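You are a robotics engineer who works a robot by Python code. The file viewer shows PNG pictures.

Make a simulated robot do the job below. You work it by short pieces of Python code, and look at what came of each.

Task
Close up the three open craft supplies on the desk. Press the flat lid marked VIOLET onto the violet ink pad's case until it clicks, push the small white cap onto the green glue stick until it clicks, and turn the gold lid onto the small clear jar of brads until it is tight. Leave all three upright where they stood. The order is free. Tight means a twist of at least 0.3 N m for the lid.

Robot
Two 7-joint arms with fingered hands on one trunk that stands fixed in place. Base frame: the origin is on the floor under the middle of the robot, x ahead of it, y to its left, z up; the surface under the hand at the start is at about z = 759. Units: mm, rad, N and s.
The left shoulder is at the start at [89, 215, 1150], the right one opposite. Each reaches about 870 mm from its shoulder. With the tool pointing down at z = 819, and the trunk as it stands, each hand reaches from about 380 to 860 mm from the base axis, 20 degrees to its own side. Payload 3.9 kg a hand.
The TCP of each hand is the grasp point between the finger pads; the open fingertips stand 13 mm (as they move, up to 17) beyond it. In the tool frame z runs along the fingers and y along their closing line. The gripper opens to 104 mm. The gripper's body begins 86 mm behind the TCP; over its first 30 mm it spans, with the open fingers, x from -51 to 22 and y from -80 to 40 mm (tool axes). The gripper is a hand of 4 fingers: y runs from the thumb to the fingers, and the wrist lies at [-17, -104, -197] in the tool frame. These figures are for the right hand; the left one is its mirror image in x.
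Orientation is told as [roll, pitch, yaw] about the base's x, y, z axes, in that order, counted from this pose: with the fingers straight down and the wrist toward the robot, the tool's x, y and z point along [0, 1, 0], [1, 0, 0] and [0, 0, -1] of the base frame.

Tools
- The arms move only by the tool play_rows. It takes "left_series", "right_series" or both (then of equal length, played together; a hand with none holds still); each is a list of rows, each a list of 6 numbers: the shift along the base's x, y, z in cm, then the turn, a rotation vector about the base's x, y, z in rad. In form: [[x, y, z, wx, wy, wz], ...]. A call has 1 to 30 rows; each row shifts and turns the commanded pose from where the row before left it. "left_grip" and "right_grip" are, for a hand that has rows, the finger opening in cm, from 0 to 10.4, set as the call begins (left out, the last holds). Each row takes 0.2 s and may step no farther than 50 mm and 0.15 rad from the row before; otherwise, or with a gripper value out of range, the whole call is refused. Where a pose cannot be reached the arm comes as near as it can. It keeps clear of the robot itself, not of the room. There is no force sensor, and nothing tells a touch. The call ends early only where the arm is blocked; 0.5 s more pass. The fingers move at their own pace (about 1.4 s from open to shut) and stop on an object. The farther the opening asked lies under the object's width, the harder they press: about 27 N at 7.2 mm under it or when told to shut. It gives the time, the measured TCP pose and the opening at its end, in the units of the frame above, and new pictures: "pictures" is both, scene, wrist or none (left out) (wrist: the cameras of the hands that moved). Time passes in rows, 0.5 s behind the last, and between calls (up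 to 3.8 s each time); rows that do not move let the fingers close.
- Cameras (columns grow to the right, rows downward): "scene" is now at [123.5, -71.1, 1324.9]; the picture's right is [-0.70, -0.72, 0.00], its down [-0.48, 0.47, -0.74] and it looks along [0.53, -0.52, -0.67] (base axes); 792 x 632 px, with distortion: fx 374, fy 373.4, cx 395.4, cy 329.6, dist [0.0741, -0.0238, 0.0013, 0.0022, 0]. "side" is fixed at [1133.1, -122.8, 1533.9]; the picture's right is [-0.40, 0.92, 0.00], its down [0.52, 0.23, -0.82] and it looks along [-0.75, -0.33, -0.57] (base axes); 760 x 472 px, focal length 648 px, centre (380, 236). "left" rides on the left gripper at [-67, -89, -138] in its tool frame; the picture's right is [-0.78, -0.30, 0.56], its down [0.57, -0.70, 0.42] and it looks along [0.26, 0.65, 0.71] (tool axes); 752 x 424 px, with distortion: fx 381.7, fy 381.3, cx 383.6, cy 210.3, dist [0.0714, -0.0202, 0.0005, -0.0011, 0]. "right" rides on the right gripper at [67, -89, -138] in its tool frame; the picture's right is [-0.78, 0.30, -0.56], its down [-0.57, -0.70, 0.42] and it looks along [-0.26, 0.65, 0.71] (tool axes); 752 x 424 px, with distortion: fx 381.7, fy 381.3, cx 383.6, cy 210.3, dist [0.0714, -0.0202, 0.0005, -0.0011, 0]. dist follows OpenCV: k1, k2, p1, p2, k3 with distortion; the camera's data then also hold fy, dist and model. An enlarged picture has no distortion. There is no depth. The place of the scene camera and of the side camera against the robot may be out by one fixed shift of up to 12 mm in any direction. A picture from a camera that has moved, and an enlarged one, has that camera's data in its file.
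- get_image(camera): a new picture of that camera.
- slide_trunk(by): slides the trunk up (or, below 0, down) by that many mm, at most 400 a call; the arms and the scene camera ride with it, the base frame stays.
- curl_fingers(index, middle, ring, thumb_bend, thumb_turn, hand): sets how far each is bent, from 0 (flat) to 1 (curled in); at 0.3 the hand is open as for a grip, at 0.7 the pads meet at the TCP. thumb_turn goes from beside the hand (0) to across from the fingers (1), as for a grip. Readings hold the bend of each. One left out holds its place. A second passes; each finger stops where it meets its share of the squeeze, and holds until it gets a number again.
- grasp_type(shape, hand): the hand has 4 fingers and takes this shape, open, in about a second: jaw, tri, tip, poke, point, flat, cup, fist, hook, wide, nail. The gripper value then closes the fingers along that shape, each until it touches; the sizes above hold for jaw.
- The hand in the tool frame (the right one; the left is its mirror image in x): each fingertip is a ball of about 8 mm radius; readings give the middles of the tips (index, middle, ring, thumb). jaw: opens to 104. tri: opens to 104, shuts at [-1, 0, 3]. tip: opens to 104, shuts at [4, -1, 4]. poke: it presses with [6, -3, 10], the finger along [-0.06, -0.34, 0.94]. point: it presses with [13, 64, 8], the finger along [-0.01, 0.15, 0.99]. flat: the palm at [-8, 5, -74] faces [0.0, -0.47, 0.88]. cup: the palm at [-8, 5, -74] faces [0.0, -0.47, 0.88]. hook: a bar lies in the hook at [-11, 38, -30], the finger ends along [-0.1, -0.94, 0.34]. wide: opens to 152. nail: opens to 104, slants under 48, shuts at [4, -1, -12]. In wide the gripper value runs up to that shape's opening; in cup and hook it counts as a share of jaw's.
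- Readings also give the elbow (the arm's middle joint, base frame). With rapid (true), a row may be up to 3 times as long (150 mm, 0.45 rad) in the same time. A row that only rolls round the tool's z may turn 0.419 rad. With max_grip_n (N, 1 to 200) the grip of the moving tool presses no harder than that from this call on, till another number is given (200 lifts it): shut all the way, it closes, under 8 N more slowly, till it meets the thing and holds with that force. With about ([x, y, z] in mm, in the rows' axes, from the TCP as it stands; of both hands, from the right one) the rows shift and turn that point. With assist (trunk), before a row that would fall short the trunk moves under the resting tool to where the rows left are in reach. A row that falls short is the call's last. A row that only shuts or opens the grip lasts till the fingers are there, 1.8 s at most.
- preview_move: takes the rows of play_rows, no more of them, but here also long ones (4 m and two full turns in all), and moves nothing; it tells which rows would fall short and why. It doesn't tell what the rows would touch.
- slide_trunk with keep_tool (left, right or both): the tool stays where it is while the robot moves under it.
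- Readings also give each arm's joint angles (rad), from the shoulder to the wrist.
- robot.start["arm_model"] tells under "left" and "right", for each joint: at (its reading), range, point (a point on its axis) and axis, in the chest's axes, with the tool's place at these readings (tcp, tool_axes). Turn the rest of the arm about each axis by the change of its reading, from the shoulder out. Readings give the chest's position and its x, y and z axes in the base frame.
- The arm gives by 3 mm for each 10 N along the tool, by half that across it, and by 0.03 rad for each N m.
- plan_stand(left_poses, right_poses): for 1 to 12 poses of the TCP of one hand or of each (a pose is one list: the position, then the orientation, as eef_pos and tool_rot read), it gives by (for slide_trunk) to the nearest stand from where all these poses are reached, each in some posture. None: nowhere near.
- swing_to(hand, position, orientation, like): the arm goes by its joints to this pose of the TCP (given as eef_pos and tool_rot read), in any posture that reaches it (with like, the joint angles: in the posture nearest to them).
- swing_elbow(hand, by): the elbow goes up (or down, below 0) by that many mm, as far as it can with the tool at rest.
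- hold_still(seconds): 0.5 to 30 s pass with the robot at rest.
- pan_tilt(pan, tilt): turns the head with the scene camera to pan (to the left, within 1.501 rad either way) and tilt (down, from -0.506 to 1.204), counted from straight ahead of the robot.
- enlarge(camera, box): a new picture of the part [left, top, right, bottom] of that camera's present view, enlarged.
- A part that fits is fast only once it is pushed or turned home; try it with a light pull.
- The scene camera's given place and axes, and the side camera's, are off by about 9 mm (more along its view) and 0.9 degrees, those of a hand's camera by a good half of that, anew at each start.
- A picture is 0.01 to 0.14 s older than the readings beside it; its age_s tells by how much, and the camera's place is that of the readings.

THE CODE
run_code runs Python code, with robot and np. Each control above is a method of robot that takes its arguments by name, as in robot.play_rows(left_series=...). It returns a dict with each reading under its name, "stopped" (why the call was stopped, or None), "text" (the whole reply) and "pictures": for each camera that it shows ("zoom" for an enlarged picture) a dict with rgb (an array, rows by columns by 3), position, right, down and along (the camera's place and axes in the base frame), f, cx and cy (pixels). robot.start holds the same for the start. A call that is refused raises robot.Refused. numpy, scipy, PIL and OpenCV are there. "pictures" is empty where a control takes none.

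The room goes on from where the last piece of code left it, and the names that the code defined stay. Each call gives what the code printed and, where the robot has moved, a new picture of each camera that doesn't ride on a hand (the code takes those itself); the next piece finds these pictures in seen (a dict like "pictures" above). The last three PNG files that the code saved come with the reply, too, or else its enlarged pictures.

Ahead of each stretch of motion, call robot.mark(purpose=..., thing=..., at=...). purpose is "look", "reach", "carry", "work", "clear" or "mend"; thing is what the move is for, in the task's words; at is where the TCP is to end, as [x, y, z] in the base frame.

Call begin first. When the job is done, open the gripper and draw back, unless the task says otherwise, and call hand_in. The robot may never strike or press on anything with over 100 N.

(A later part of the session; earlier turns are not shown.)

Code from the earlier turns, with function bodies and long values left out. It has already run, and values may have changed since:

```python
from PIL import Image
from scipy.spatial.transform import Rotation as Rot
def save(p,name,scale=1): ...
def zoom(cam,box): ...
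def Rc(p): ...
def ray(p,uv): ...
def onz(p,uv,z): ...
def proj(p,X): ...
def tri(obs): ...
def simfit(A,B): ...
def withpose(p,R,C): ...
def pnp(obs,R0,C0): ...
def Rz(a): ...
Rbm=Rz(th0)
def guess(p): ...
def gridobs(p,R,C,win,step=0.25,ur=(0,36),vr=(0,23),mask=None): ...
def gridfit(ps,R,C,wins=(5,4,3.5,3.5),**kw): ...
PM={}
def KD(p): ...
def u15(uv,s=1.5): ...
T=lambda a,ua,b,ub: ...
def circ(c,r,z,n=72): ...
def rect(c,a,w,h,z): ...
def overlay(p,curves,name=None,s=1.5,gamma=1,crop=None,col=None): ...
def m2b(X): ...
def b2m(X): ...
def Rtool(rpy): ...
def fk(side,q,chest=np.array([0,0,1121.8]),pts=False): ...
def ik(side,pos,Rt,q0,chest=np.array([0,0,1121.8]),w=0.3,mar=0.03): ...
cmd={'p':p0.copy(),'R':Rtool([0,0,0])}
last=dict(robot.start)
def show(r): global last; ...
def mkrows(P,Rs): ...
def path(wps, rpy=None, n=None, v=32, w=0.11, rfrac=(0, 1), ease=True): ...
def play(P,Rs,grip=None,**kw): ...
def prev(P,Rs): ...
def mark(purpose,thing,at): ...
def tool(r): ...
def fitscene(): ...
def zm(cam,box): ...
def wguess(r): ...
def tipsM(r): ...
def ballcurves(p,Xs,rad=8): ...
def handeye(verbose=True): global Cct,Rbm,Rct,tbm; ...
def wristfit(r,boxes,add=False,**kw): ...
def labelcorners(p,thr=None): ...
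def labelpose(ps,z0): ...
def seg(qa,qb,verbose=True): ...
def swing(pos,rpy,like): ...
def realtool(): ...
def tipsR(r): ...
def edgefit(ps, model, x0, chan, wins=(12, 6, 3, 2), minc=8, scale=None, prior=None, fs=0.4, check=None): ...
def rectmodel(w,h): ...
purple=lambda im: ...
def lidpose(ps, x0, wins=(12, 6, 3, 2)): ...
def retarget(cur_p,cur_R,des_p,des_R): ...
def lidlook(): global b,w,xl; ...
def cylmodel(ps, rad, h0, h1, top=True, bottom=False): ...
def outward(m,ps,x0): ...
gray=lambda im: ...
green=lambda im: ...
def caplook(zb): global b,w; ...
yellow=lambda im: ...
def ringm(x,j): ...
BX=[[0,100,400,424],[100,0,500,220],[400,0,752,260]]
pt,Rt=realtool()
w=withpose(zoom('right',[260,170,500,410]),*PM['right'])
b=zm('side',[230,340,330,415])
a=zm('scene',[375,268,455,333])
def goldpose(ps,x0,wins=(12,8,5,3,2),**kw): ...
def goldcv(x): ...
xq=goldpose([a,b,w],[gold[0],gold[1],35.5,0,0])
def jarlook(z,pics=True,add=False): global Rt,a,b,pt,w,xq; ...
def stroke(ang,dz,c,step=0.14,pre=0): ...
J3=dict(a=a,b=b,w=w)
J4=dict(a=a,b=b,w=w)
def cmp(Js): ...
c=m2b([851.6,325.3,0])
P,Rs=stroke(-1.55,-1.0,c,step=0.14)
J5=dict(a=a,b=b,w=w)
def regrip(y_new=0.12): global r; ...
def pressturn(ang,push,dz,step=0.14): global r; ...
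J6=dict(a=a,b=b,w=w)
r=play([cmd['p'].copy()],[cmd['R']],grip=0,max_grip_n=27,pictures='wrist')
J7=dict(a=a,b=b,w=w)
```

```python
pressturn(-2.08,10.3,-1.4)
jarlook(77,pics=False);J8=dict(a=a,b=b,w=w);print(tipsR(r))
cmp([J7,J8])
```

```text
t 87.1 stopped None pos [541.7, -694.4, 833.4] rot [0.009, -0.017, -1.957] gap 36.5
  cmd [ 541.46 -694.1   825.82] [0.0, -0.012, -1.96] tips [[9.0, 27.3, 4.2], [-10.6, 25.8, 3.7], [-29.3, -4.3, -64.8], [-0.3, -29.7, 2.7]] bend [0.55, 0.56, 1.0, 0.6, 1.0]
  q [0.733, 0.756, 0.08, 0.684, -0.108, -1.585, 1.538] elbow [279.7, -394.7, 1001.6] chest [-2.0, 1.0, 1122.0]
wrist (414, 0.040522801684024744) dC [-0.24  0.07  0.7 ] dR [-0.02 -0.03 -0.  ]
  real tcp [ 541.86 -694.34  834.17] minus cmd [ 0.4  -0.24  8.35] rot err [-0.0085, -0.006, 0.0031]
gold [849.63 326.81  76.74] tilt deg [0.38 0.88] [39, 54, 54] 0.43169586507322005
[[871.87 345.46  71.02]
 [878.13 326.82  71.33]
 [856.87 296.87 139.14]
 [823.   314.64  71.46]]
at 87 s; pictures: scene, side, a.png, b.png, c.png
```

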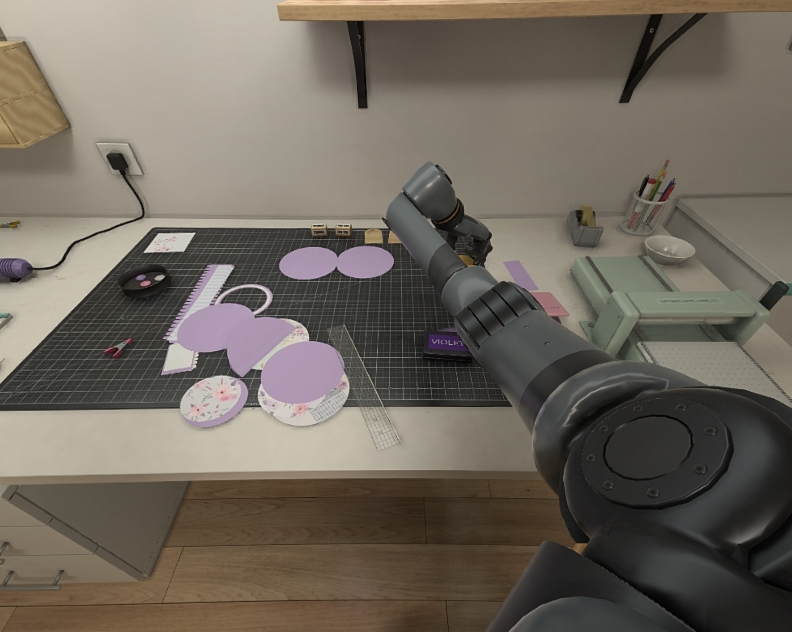

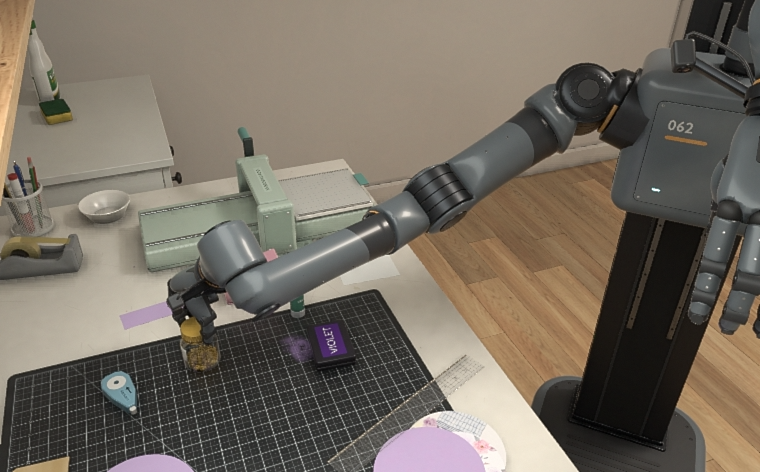

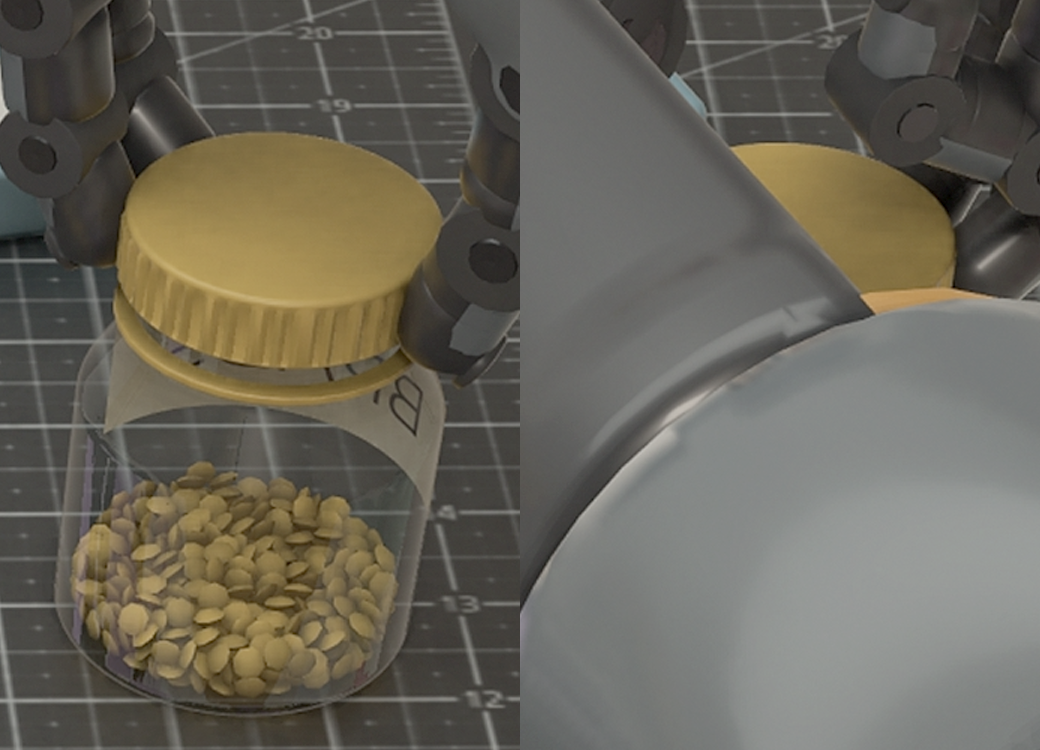

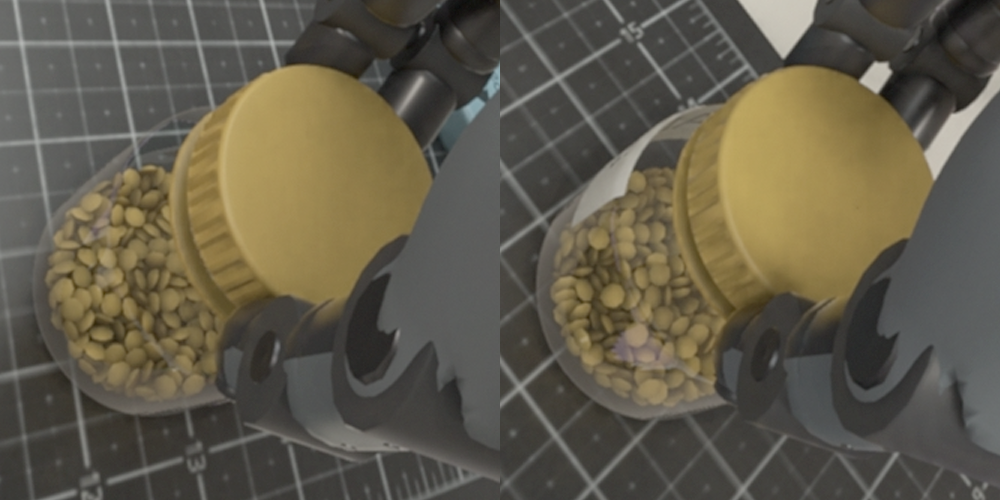

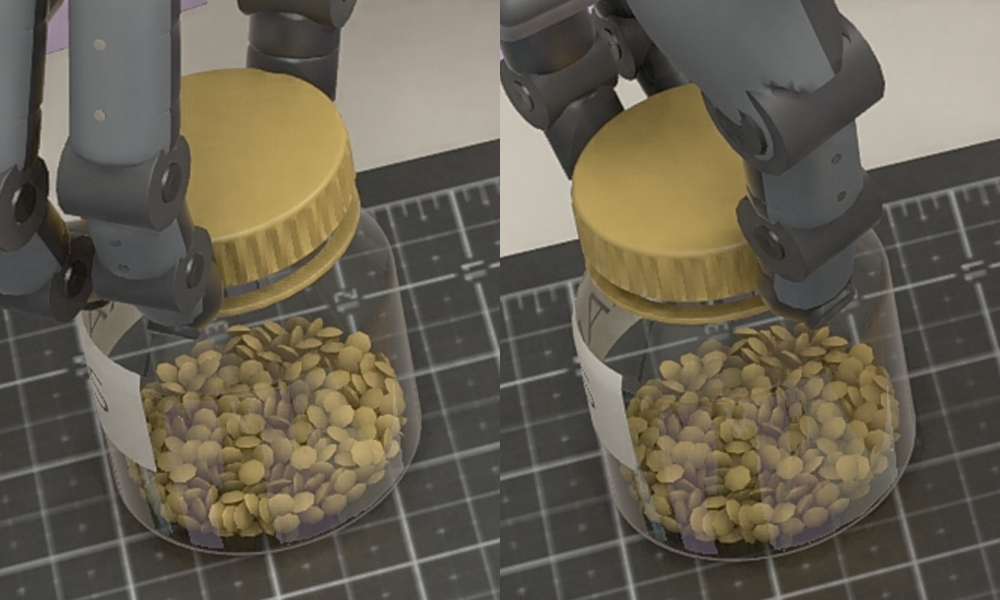

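```python
def regrip(y_new=0.12,up=1.3):
    global r
    lidB=m2b(xq[:3]);p=cmd['p'].copy();zr=pt[2]-0.2
    r=play([np.r_[p[:2],p[2]+(zr-p[2])*s] for s in(.5,1)],[cmd['R']]*2)
    wristfit(r,BX);realtool()
    Rn=Rtool([0,-0.012,y_new]);tg=lidB-np.array([0.,-0.6,0])-Rn@np.array([-0.3,-0.6,0]);tg[2]=lidB[2]+up
    ang=np.linalg.norm(Rot.from_matrix(Rn@cmd['R'].T).as_rotvec())
    P,Rs=path([tg],Rn,n=int(np.ceil(ang/0.22*1.25)))
    P=[cmd['p'].copy()]*2+list(P);Rs=[cmd['R']]*2+Rs
    r=play(P,Rs,grip=68,rapid=True,pictures='wrist')
mark('work','gold lid',m2b(xq[:3])-[0,0,1.5])
regrip()
r=play([cmd['p'].copy()],[cmd['R']],grip=0,max_grip_n=200,pictures='wrist')
jarlook(77,pics=False);J9=dict(a=a,b=b,w=w);print(tipsR(r))
pressturn(-1.05,12.5,-0.7)
jarlook(76,pics=False);J10=dict(a=a,b=b,w=w);print(tipsR(r))
cmp([J9,J10])
```

```text
t 87.7 stopped None pos [541.1, -692.6, 835.5] rot [0.002, -0.014, -1.959] gap 36.4
  cmd [ 541.46 -694.1   833.97] [0.0, -0.012, -1.96] tips [[9.0, 27.3, 4.2], [-10.6, 25.8, 3.7], [-29.3, -4.3, -64.8], [1.5, -29.8, 3.7]] bend [0.55, 0.56, 1.0, 0.6, 1.0]
  q [0.728, 0.756, 0.086, 0.703, -0.11, -1.604, 1.532] elbow [276.9, -393.9, 1001.9] chest [0.1, -0.6, 1122.4]
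wrist (410, 0.04038658694100476) dC [ 0.61  1.21 -0.56] dR [-0.04  0.   -0.01]
  real tcp [ 541.56 -694.02  834.98] minus cmd [0.1  0.08 1.01] rot err [-0.0033, -0.0012, 0.0014]
t 92.0 stopped None pos [543.7, -693.2, 836.8] rot [-0.002, -0.014, 0.118] gap 68.6
  cmd [ 543.06 -693.22  837.54] [-0.0, -0.012, 0.12] tips [[10.7, 40.6, 3.8], [-10.4, 42.0, 4.3], [-29.8, -7.1, -54.4], [0.2, -43.1, 3.2]] bend [0.44, 0.44, 0.95, 0.44, 0.99]
  q [0.466, 1.031, 0.274, 0.853, 1.157, -1.26, -0.757] elbow [200.5, -464.1, 1018.2] chest [0.1, -0.6, 1122.7]
t 94.1 stopped None pos [543.2, -692.7, 837.0] rot [-0.002, -0.014, 0.116] gap 37.0
  cmd [ 543.06 -693.22  837.54] [-0.0, -0.012, 0.12] tips [[9.2, 26.6, 4.3], [-11.7, 26.7, 4.7], [-30.1, -7.2, -60.7], [-1.3, -30.2, 2.9]] bend [0.56, 0.56, 0.99, 0.6, 1.0]
  q [0.459, 1.031, 0.278, 0.866, 1.155, -1.26, -0.749] elbow [197.6, -462.8, 1019.2] chest [0.1, -0.7, 1122.7]
wrist (1345, 0.024689114059517656) dC [0.97 0.2  0.24] dR [-0.08 -0.05  0.04]
  real tcp [ 542.9  -693.5   837.41] minus cmd [-0.16 -0.27 -0.13] rot err [-0.0022, -0.0036, -0.0031]
gold [849.84 326.69  77.87] tilt deg [-1.07  0.89] [79, 50, 55] 0.5208585728919005
[[822.22 335.87  74.  ]
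 [835.06 352.36  73.65]
 [873.78 345.13 138.56]
 [873.36 308.98  74.56]]
t 97.1 stopped None pos [545.0, -693.8, 834.8] rot [0.004, -0.024, -0.929] gap 36.9
  cmd [ 543.38 -694.33  824.34] [0.0, -0.012, -0.93] tips [[9.2, 26.6, 4.3], [-10.5, 25.9, 3.4], [-29.8, -3.7, -63.7], [-1.3, -29.5, 2.6]] bend [0.56, 0.56, 1.0, 0.6, 1.0]
  q [0.304, 0.846, 0.237, 1.223, 0.337, -1.225, 0.627] elbow [176.0, -439.6, 954.4] chest [-0.7, 1.6, 1120.9]
wrist (1055, 0.03693107456167849) dC [0.82 0.9  0.13] dR [ 0.02  0.07 -0.03]
  real tcp [ 545.12 -694.83  834.77] minus cmd [ 1.74 -0.51 10.44] rot err [-0.0059, -0.0109, 0.0011]
gold [848.5  328.81  76.37] tilt deg [-0.73  0.77] [41, 53, 50] 0.34821450912560564
[[842.88 356.84  71.63]
 [862.28 353.34  72.41]
 [877.34 319.76 138.71]
 [845.34 299.8   72.  ]]
at 97 s; pictures: scene, side, a.png, b.png, c.png
```

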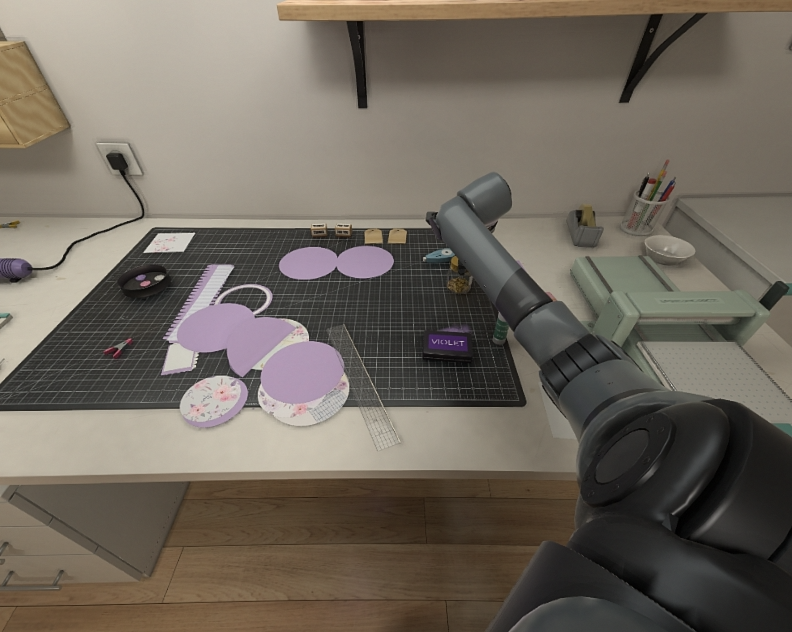

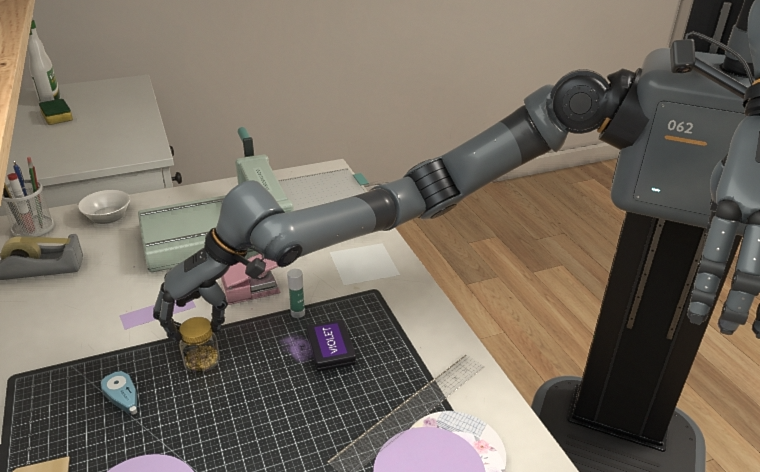

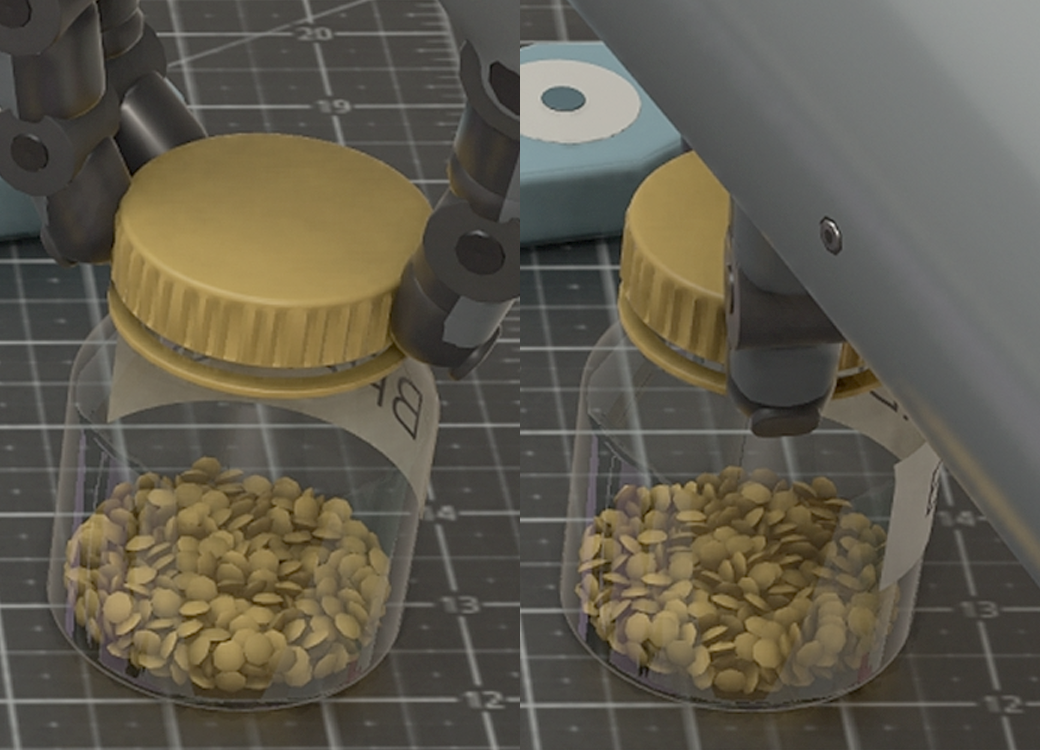

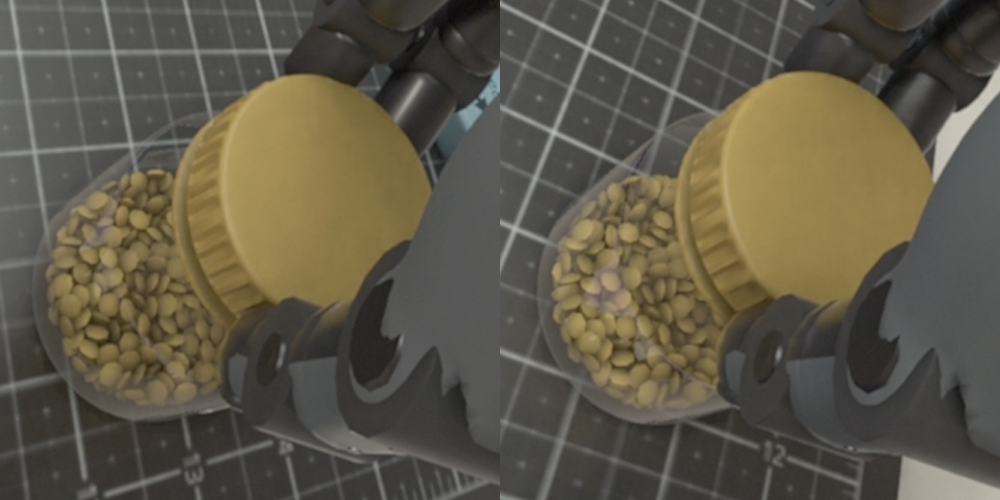

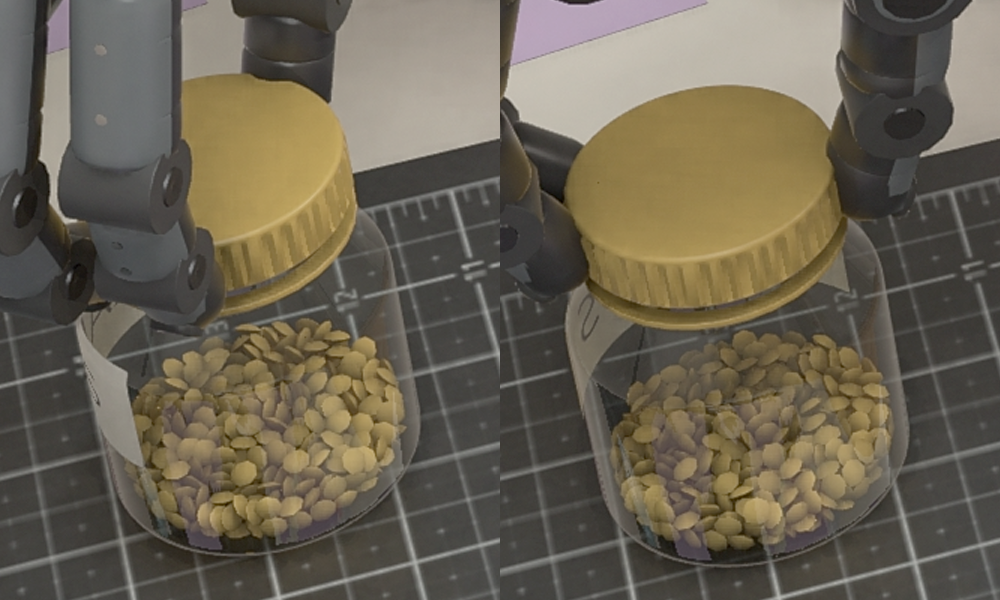

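```python
def Rleft(phi,tilt=0):
    z=np.array([np.cos(phi),np.sin(phi),0]);x=np.array([0,0,-1.]);return np.c_[x,np.cross(z,x),z]
qL0=np.array(last['left_joint angles']);pL0=np.array(last['left_eef_pos']);print(pL0,last['left_tool_rot'],qL0)
cmdL={'p':np.array(robot.start['left_eef_pos']),'R':Rtool([0,0,0])}
qR=np.array(last['right_joint angles'])
for spot in([480,-370],[490,-330],[500,-400]):
  for zb in(850,890):
    print('spot',spot,zb)
    q=qR.copy()
    for yw in(0.5,0,-0.6,-1.2,-1.6):
        q,e=ik('right',np.array(spot+[zb+76.]),Rtool([0,0,yw]),q,w=2);print('   R',yw,q,'e%.1f'%e,fk('right',q,pts=True)[2][3].round())
    for phi in(-1.2,-1.57,-1.9):
        RL=Rleft(phi);tg=np.array(spot+[zb+26.]);q=qL0.copy();rv=Rot.from_matrix(RL@cmdL['R'].T).as_rotvec()
        for s in np.linspace(0,1,8)[1:]:
            q,e=ik('left',cmdL['p']+s*(tg-cmdL['p']),Rot.from_rotvec(rv*s).as_matrix()@cmdL['R'],q,w=2)
        print('   L',phi,q,'e%.1f'%e,fk('left',q,pts=True)[2][3].round())
```

```text
[ 604.3  -33.8 1190.5] [-0.003, -0.003, 0.001] [ 1.98  0.72 -1.24  1.18 -1.7   1.52 -2.25]
spot [480, -370] 850
   R 0.5 [ 0.02  0.8   0.35  2.2   1.14 -1.61 -0.15] e0.0 [ 103. -437.  928.]
   R 0 [-0.01  0.74  0.24  2.32  0.73 -1.64  0.34] e0.0 [  97. -423.  912.]
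   R -0.6 [ 0.09  0.69  0.03  2.33  0.29 -1.87  0.88] e0.0 [ 125. -407.  903.]
   R -1.2 [ 0.34  1.31 -0.39  2.3   0.76 -1.98  1.95] e0.1 [ 157. -494. 1056.]
   R -1.6 [ 0.88  1.5  -0.94  2.23  1.17 -1.98  2.48] e0.1 [ 195. -490. 1142.]
   L -1.2 [ 1.96 -0.37 -2.    1.18 -2.83  1.17  0.78] e22.2 [ 287.    2. 1155.]
   L -1.57 [ 0.5  -0.2  -0.78  1.12 -2.83 -0.   -1.67] e0.0 [214. 132. 883.]
   L -1.9 [ 1.2   0.   -1.51  0.85 -2.16 -0.4  -1.26] e0.0 [ 339.  140. 1010.]
spot [480, -370] 890
   R 0.5 [ 0.1   0.82  0.39  2.21  1.19 -1.7  -0.1 ] e0.0 [ 125. -442.  938.]
   R 0 [ 0.08  0.79  0.29  2.33  0.81 -1.73  0.37] e0.0 [ 119. -433.  927.]
   R -0.6 [ 0.17  0.78  0.06  2.34  0.42 -1.96  0.93] e0.0 [ 147. -425.  926.]
   R -1.2 [ 0.44  1.43 -0.38  2.32  0.94 -1.98  1.98] e0.1 [ 161. -500. 1097.]
   R -1.6 [ 1.1   1.57 -1.06  2.24  1.29 -1.98  2.47] e0.1 [ 193. -487. 1176.]
   L -1.2 [ 2.04 -0.37 -1.99  1.2  -2.83  1.21  0.82] e4.8 [ 281.   -2. 1171.]
   L -1.57 [ 0.48 -0.22 -0.74  1.23 -2.83  0.12 -1.7 ] e0.0 [210. 130. 881.]
   L -1.9 [ 1.24  0.07 -1.46  0.98 -2.08 -0.32 -1.33] e0.0 [ 350.  155. 1025.]
spot [490, -330] 850
   R 0.5 [ 0.06  0.82  0.23  2.25  1.09 -1.57 -0.04] e0.0 [ 114. -438.  932.]
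   R 0 [ 0.05  0.77  0.11  2.35  0.68 -1.64  0.46] e0.0 [ 112. -425.  917.]
   R -0.6 [ 0.17  0.7  -0.11  2.33  0.27 -1.92  0.99] e0.0 [ 147. -405.  908.]
   R -1.2 [ 0.6   1.35 -0.65  2.31  0.87 -1.98  2.11] e0.1 [ 191. -488. 1083.]
   R -1.6 [ 1.13  1.43 -1.18  2.22  1.25 -1.98  2.6 ] e0.1 [ 228. -473. 1157.]
   L -1.2 [ 2.01 -0.37 -2.11  1.27 -2.83  1.24  0.94] e10.4 [ 285.    1. 1164.]
   L -1.57 [ 0.49 -0.06 -0.81  1.26 -2.83  0.04 -1.57] e0.0 [221. 171. 876.]
   L -1.9 [ 1.21  0.14 -1.55  0.98 -2.09 -0.43 -1.29] e0.0 [ 352.  176. 1018.]
spot [490, -330] 890
   R 0.5 [ 0.14  0.84  0.28  2.25  1.15 -1.67  0.  ] e0.0 [ 136. -442.  941.]
   R 0 [ 0.13  0.82  0.16  2.36  0.77 -1.73  0.49] e0.0 [ 135. -435.  933.]
   R -0.6 [ 0.25  0.86 -0.08  2.36  0.46 -1.98  1.1 ] e0.0 [ 165. -435.  946.]
   R -1.2 [ 0.75  1.44 -0.69  2.33  1.03 -1.98  2.12] e0.1 [ 193. -490. 1122.]
   R -1.6 [ 1.34  1.48 -1.29  2.22  1.37 -1.98  2.58] e0.1 [ 224. -470. 1191.]
   L -1.2 [ 2.1  -0.33 -2.07  1.33 -2.83  1.26  0.96] e0.0 [ 284.    3. 1188.]
   L -1.57 [ 0.49 -0.07 -0.77  1.36 -2.83  0.15 -1.58] e0.0 [222. 170. 876.]
   L -1.9 [ 1.25  0.2  -1.52  1.1  -2.01 -0.36 -1.34] e0.0 [ 361.  190. 1035.]
spot [500, -400] 850
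   R 0.5 [ 0.08  0.81  0.36  2.07  1.15 -1.61 -0.23] e0.0 [ 120. -438.  933.]
   R 0 [ 0.05  0.74  0.27  2.21  0.75 -1.62  0.25] e0.0 [ 113. -422.  915.]
   R -0.6 [ 0.13  0.68  0.09  2.22  0.3  -1.82  0.8 ] e0.0 [ 136. -405.  904.]
   R -1.2 [ 0.3   1.2  -0.29  2.18  0.64 -1.98  1.78] e0.1 [ 158. -484. 1025.]
   R -1.6 [ 0.77  1.46 -0.82  2.12  1.08 -1.98  2.36] e0.1 [ 193. -491. 1123.]
   L -1.2 [ 1.91 -0.37 -1.95  1.05 -2.83  1.04  0.66] e33.8 [ 290.    5. 1145.]
   L -1.57 [ 0.65 -0.3  -0.73  0.88 -2.83 -0.08 -1.63] e0.0 [237.  99. 912.]
   L -1.9 [ 1.31 -0.19 -1.62  0.54 -2.16 -0.48 -1.06] e0.1 [ 323.   83. 1028.]
spot [500, -400] 890
   R 0.5 [ 0.16  0.84  0.39  2.07  1.19 -1.7  -0.19] e0.0 [ 140. -443.  945.]
   R 0 [ 0.13  0.79  0.31  2.21  0.82 -1.71  0.29] e0.0 [ 132. -433.  930.]
   R -0.6 [ 0.2   0.76  0.11  2.23  0.41 -1.91  0.83] e0.0 [ 155. -421.  926.]
   R -1.2 [ 0.39  1.34 -0.31  2.21  0.83 -1.98  1.83] e0.1 [ 163. -495. 1070.]
   R -1.6 [ 0.96  1.54 -0.93  2.13  1.2  -1.98  2.35] e0.1 [ 192. -490. 1159.]
   L -1.2 [ 1.98 -0.37 -1.94  1.06 -2.83  1.08  0.7 ] e17.0 [ 285.    0. 1159.]
   L -1.57 [ 0.62 -0.3  -0.7   1.01 -2.83  0.04 -1.67] e0.0 [232. 102. 908.]
   L -1.9 [ 1.37 -0.09 -1.58  0.72 -2.06 -0.4  -1.14] e0.1 [ 341.  103. 1048.]
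at 97 s; pictures: none, as the robot has not moved
```

```python
def withL(f,*a,**k):
    global cmd
    sv=cmd;cmd=cmdL
    try: return f(*a,**k)
    finally: cmd=sv
def Rleft(phi,pitch=0):
    z=np.array([np.cos(phi)*np.cos(pitch),np.sin(phi)*np.cos(pitch),-np.sin(pitch)]);y=np.array([-np.sin(phi),np.cos(phi),0]);return np.c_[np.cross(y,z),y,z]
spot=np.array([490,-350.]);zb=845
p=cmd['p'].copy();pu=np.r_[p[:2],pt[2]]
tgR=np.r_[spot,zb+75.5];Rcar=Rz(0.4+0.93)@cmd['R']
sv=cmd['p'];cmd['p']=pu
PR,RR=path([pu+[0,0,45],pu*.5+tgR*.5+[0,0,35],tgR],Rcar,n=17,rfrac=(.06,1));cmd['p']=sv
PR=[p*.45+pu*.55,pu]+list(PR);RR=[cmd['R']]*2+RR
for phi,pitch in((-1.57,0),(-1.75,0),(-1.9,0),(-1.57,.2),(-1.75,.2),(-1.9,.2)):
    RL=Rleft(phi,pitch);gL=np.r_[spot,zb+26]-RL[:,2]*3;pre=gL-RL[:,2]*70
    PL,RLs=withL(path,[pre-RL[:,2]*60+[0,0,40],pre],RL,n=19,rfrac=(0,.97))
    rl=withL(mkrows,list(PL)+[pre+RL[:,2]*35,gL,gL],RLs+[RL]*3);rr=mkrows(PR+[tgR]*3,RR+[Rcar,Rcar,Rz(-1.0)@Rcar])
    print(phi,pitch,np.abs(np.array(rl)[:,3:]).max(),robot.preview_move(left_series=rl,right_series=rr)['text'].split('\n')[0])
    q=qL0.copy()
    for Pi,Ri in zip(list(PL)+[gL],RLs+[RL]): q,e=ik('left',Pi,Ri,q,w=2)
    print('   ',q,e,fk('left',q,pts=True)[2][3].round())
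```

```text
-1.57 0 0.10646426886091485 every row is in reach
    [ 0.51 -0.12 -0.8   1.17 -2.83  0.   -1.59] 0.015388975726759969 [222. 154. 881.]
-1.75 0 0.10615357038075131 every row is in reach
    [ 0.86  0.04 -1.12  1.05 -2.49 -0.17 -1.42] 0.009544033353928843 [301. 176. 939.]
-1.9 0 0.10541488597469592 left hand would fall short: row 16, 17, 18, 19, 20, 21, 22 (row 16: joint 7 at its end (1 is at the shoulder); short by 11.0 mm and 0.052 rad; another posture of the arm reaches the last pose; with assist the robot looks for a place from which the rows are in reach)
    [ 0.5  -0.2  -0.7   1.03 -1.57  0.38 -2.97] 30.18026035081455 [217. 134. 884.]
-1.57 0.2 0.09290881725243967 every row is in reach
    [ 0.47 -0.15 -0.73  1.28 -2.83  0.28 -1.79] 0.04072252844501745 [213. 148. 877.]
-1.75 0.2 0.09264339053439719 every row is in reach
    [ 0.9   0.09 -1.08  1.19 -2.62  0.12 -1.38] 0.010727039919190032 [312. 186. 949.]
-1.9 0.2 0.09201223154444749 left hand would fall short: row 20, 21, 22 (row 20: joint 7 at its end (1 is at the shoulder); short by 10.0 mm and 0.0 rad; another posture of the arm reaches the last pose; with assist the robot looks for a place from which the rows are in reach)
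    [ 0.61 -0.14 -0.77  1.01 -1.57  0.36 -2.97] 6.355366365004388 [243. 143. 897.]
at 97 s; pictures: scene, side
```

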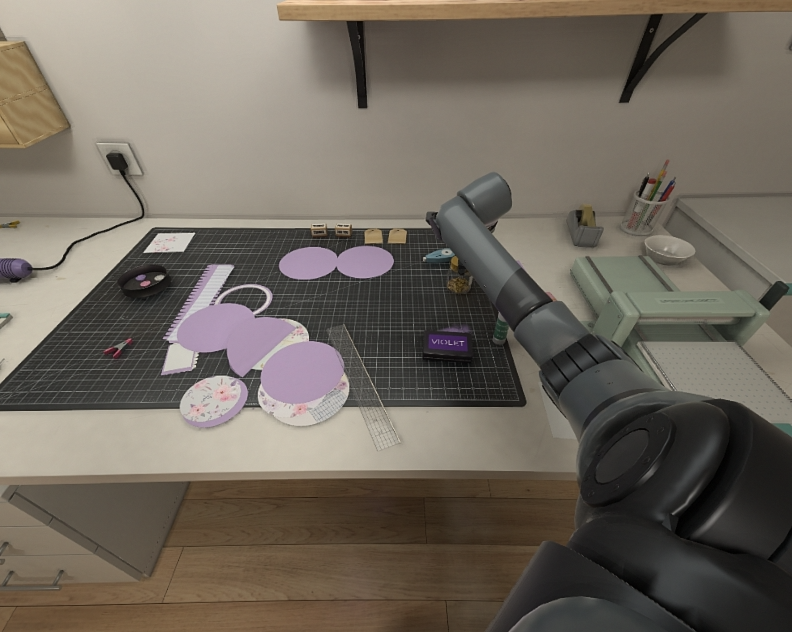

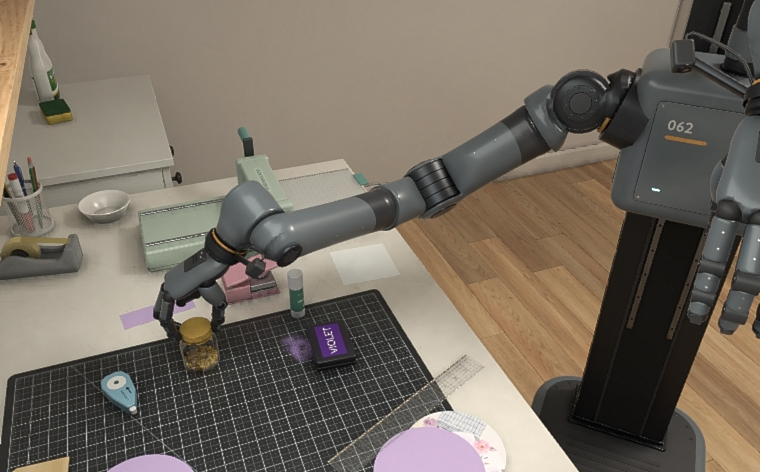

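```python
mark('carry','small clear jar of brads',tgR)
p=cmd['p'].copy();pu=np.r_[p[:2],pt[2]]
r=play([p*.45+pu*.55,pu,pu+[0,0,3.5],pu+[0,0,9]],[cmd['R']]*4,pictures='wrist')
jarlook(85,pics=False);J11=dict(a=a,b=b,w=w)
cmp([J10,J11])
```

```text
t 98.3 stopped None pos [543.4, -695.3, 842.8] rot [0.004, -0.01, -0.933] gap 36.5
  cmd [ 543.38 -694.33  843.77] [0.0, -0.012, -0.93] tips [[9.2, 26.6, 4.3], [-10.5, 25.9, 3.4], [-29.8, -3.7, -63.7], [0.9, -30.4, 2.7]] bend [0.55, 0.57, 1.0, 0.6, 1.0]
  q [0.307, 0.857, 0.246, 1.239, 0.346, -1.262, 0.621] elbow [175.1, -438.7, 960.5] chest [0.4, -0.4, 1122.8]
wrist (1069, 0.03726245475692754) dC [ 0.03  0.34 -0.09] dR [ 0.07 -0.12 -0.01]
  real tcp [ 543.26 -695.73  842.85] minus cmd [-0.12 -1.4  -0.92] rot err [0.0027, -0.0009, -0.0047]
gold [849.78 328.17  83.35] tilt deg [-1.25  0.99] [45, 52, 48] 0.25313266432157583
at 98 s; pictures: scene, side, a.png, b.png, c.png
```

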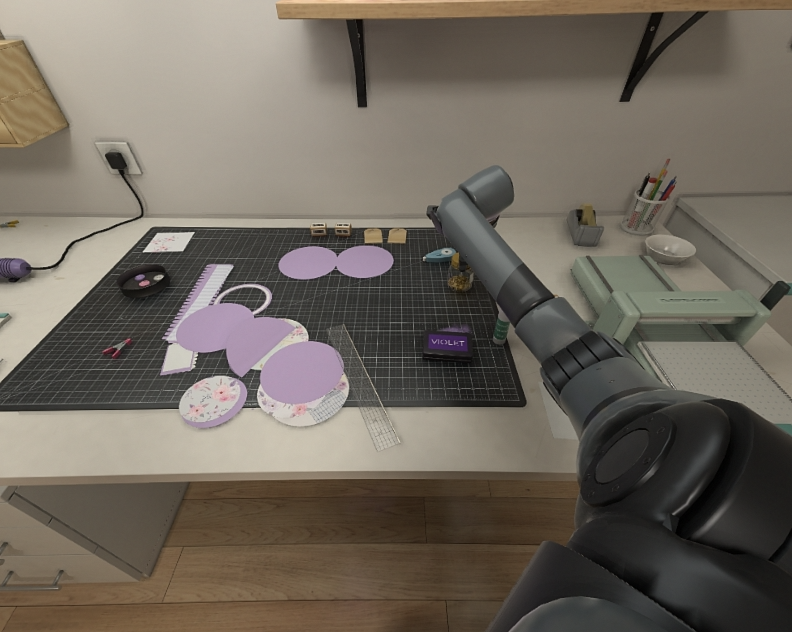

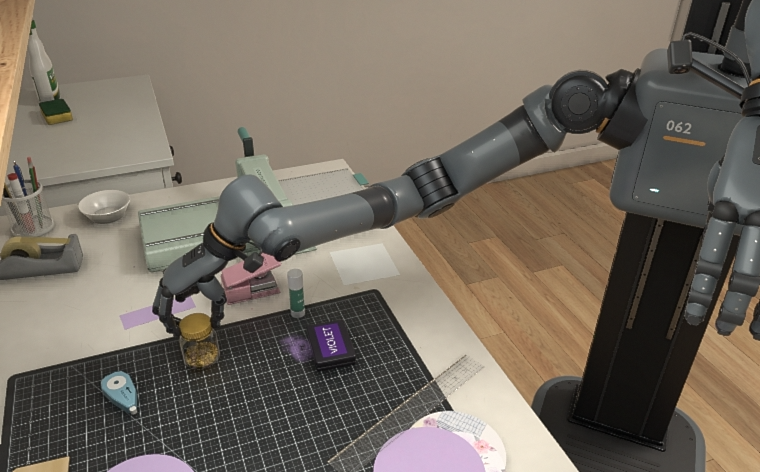

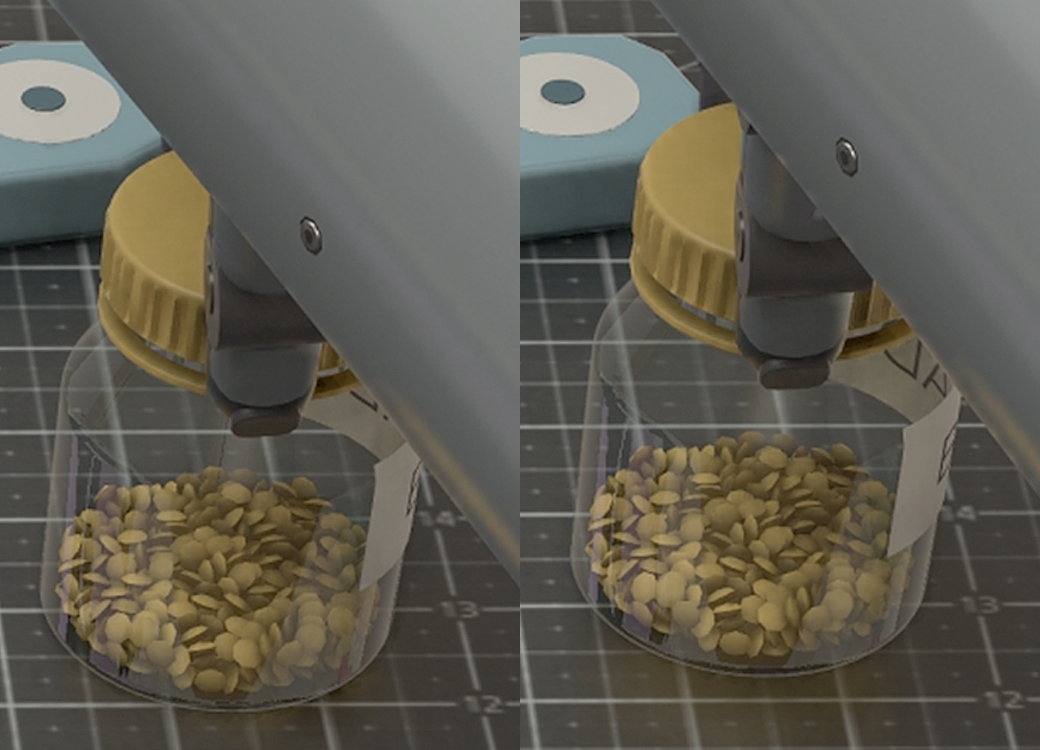

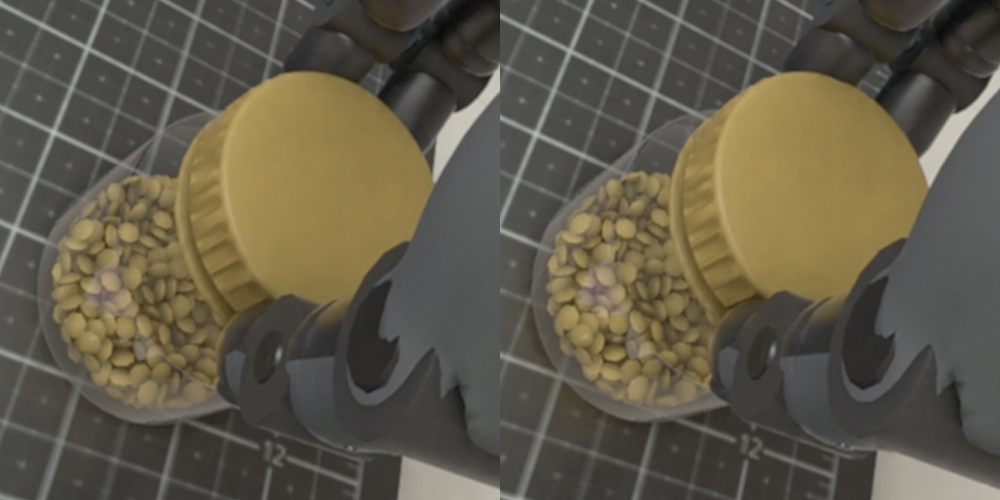

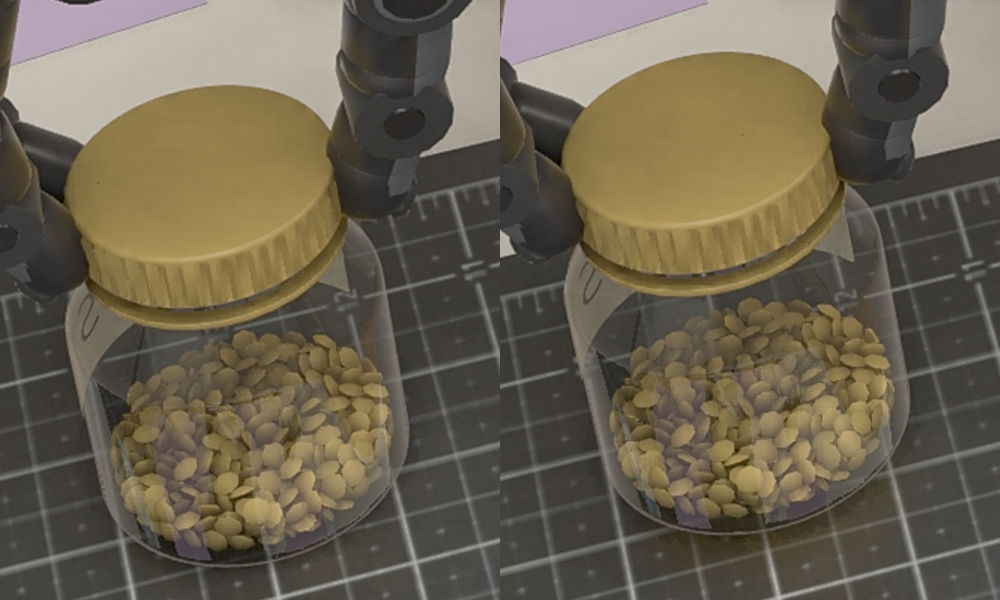

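```python
def showL(r):
    print('  L pos',r['left_eef_pos'],'cmd',cmdL['p'],'gap',r['left_finger_gap'],'tips',r['left_fingertips'],'q',r['left_joint angles'],'elbow',r['left_elbow'])
    print('  L rot err',np.round(Rot.from_matrix(Rtool(r['left_tool_rot'])@cmdL['R'].T).as_rotvec(),4).tolist())
def play2(PL,RLs,PR=None,RR=None,gl=None,gr=None,**kw):
    kw['left_series']=withL(mkrows,PL,RLs)
    if PR is not None: kw['right_series']=mkrows(PR,RR)
    if gl is not None: kw['left_grip']=gl/10
    if gr is not None: kw['right_grip']=gr/10
    r=robot.play_rows(**kw)
    cmdL['p']=np.array(PL[-1],float);cmdL['R']=RLs[-1]
    if PR is not None: cmd['p']=np.array(PR[-1],float);cmd['R']=RR[-1]
    show(r);showL(r)
    if r['stopped']: print(r['text'])
    return r
# take out the jar's slight lean while carrying
lean=np.radians([-1.25+0.5,0.99-0.7])
Rlev=Rot.from_rotvec(-Rbm@np.r_[lean,0]).as_matrix()@cmd['R']
Rcar=Rz(0.4+0.93)@Rlev
p=cmd['p'].copy()
PR,RR=path([p+[0,0,35],p*.5+tgR*.5+[0,0,30],tgR],Rcar,n=18,rfrac=(.04,1))
RL=Rleft(-1.62,0.2);gL=np.r_[spot,zb+26]-RL[:,2]*3;pre=gL-RL[:,2]*65
PL,RLs=withL(path,[pre-RL[:,2]*60+[0,0,40],pre],RL,n=18,rfrac=(0,.97))
print(robot.preview_move(left_series=withL(mkrows,PL,RLs),right_series=mkrows(PR,RR))['text'].split('\n')[0])
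mark('carry','small clear jar of brads',tgR)
r=robot.grasp_type(shape='tri',hand='left')
r=play2(PL,RLs,PR,RR,gl=88,pictures='wrist')
Image.fromarray(np.vstack([r['pictures']['left']['rgb'],r['pictures']['right']['rgb']])).save('a.png')
```

```text
every row is in reach
t 103.3 stopped None pos [490.0, -348.5, 920.9] rot [-0.005, -0.03, 0.395] gap 36.4
  cmd [ 490.  -350.   920.5] [-0.0031, -0.0257, 0.4001] tips [[9.2, 26.6, 4.3], [-10.5, 25.9, 3.4], [-29.8, -3.7, -63.7], [0.3, -30.5, 3.3]] bend [0.55, 0.57, 1.0, 0.6, 1.0]
  q [0.007, 0.771, 0.271, 2.258, 1.005, -1.543, -0.016] elbow [101.5, -430.8, 922.5] chest [0.4, -0.4, 1122.4]
  L pos [492.1, -283.4, 884.2] cmd [ 493.28 -283.44  884.51] gap 87.2 tips [[-11.4, 51.0, 2.6], [11.3, 51.9, 4.3], [30.3, -7.5, -53.6], [-0.6, -52.9, 2.8]] q [0.679, 0.227, -0.935, 1.527, -2.88, 0.316, -1.269] elbow [275.1, 241.0, 912.4]
  L rot err [-0.0013, -0.0009, -0.0038]
at 103 s; pictures: scene, side, a.png
```

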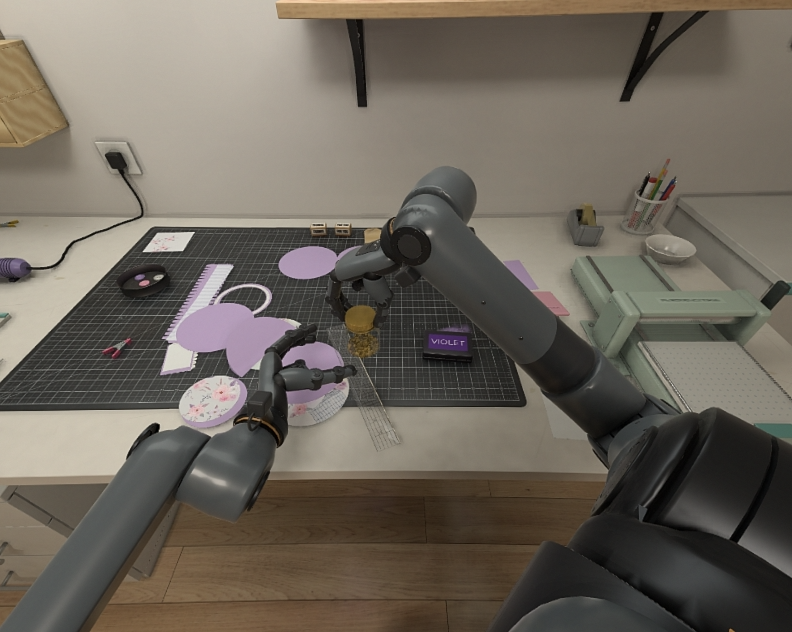

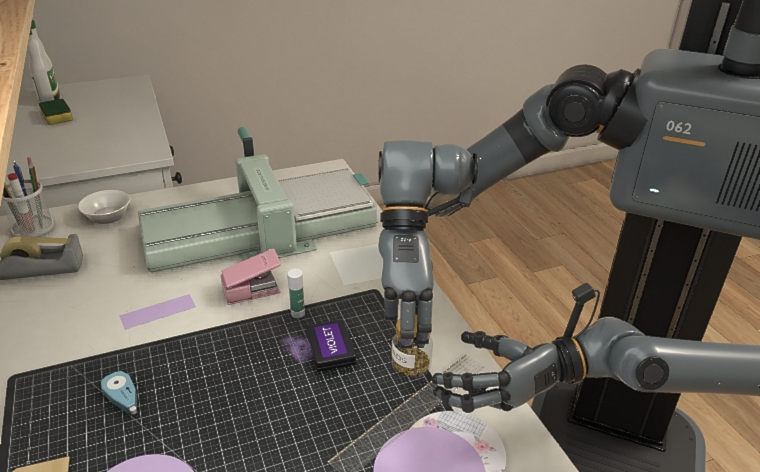

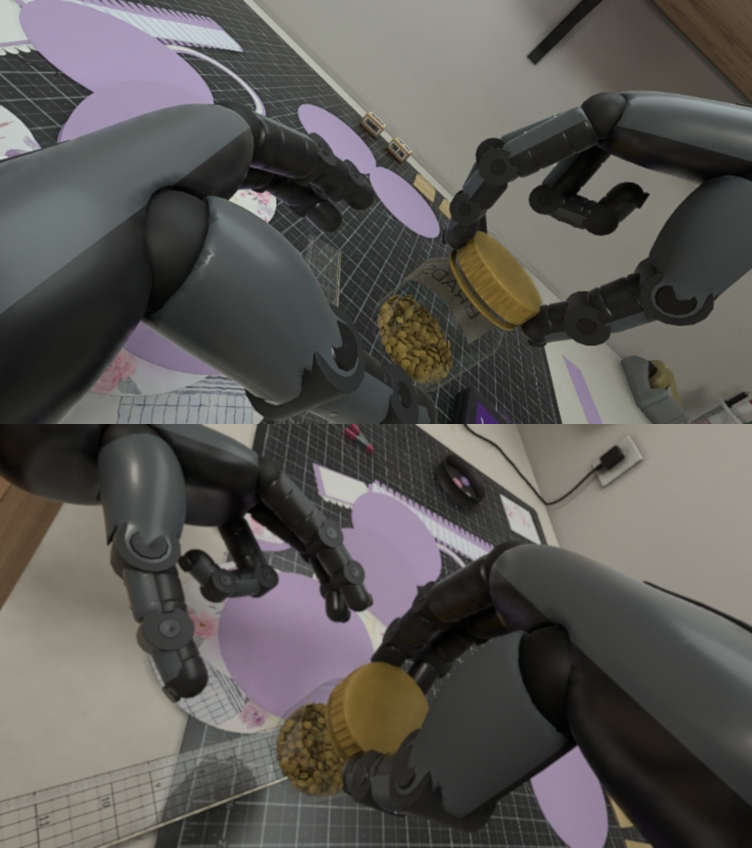

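```python
wz=wristfit(r,[[0,280,500,424],[400,0,752,260],[500,200,752,424]]);pt,Rt=realtool();fitscene()
w=withpose(zoom('right',[130,130,480,424]),*PM['right']);b=zm('side',[375,305,505,415]);a=zm('scene',[295,285,405,385])
x0=np.r_[b2m(pt+[0,0,-0.3]),0,0]
xq=goldpose([a,b,w],x0);print(m2b(xq[:3]))
def jarcv(x):
    R=Rot.from_rotvec([x[3],x[4],0]).as_matrix();return [circ([0,0],28.8,-76.3+3)@R.T+x[:3],circ([0,0],28.8,-76.3+48)@R.T+x[:3]]
def tipsL(r): return b2m(np.array(r['left_eef_pos'])+np.array(r['left_fingertips'])@Rtool(r['left_tool_rot']).T)
for x,n in((a,'a.png'),(b,'b.png'),(w,'c.png')): overlay(x,goldcv(xq)+jarcv(xq)+ballcurves(x,tipsL(r)[[0,1,3]]),n,gamma=.7)
```

```text
wrist (866, 0.03370590758420523) dC [ 0.46  1.1  -1.35] dR [0.01 0.08 0.01]
  real tcp [ 490.3  -349.49  919.39] minus cmd [ 0.3   0.51 -1.11] rot err [0.0003, -0.0034, -0.0044]
gold [643.7   45.74 160.16] tilt deg [-0.43  0.21] [73, 31, 47] 0.24746191419346472
[ 489.93 -349.7   919.45]
at 103 s; pictures: a.png, b.png, c.png
```

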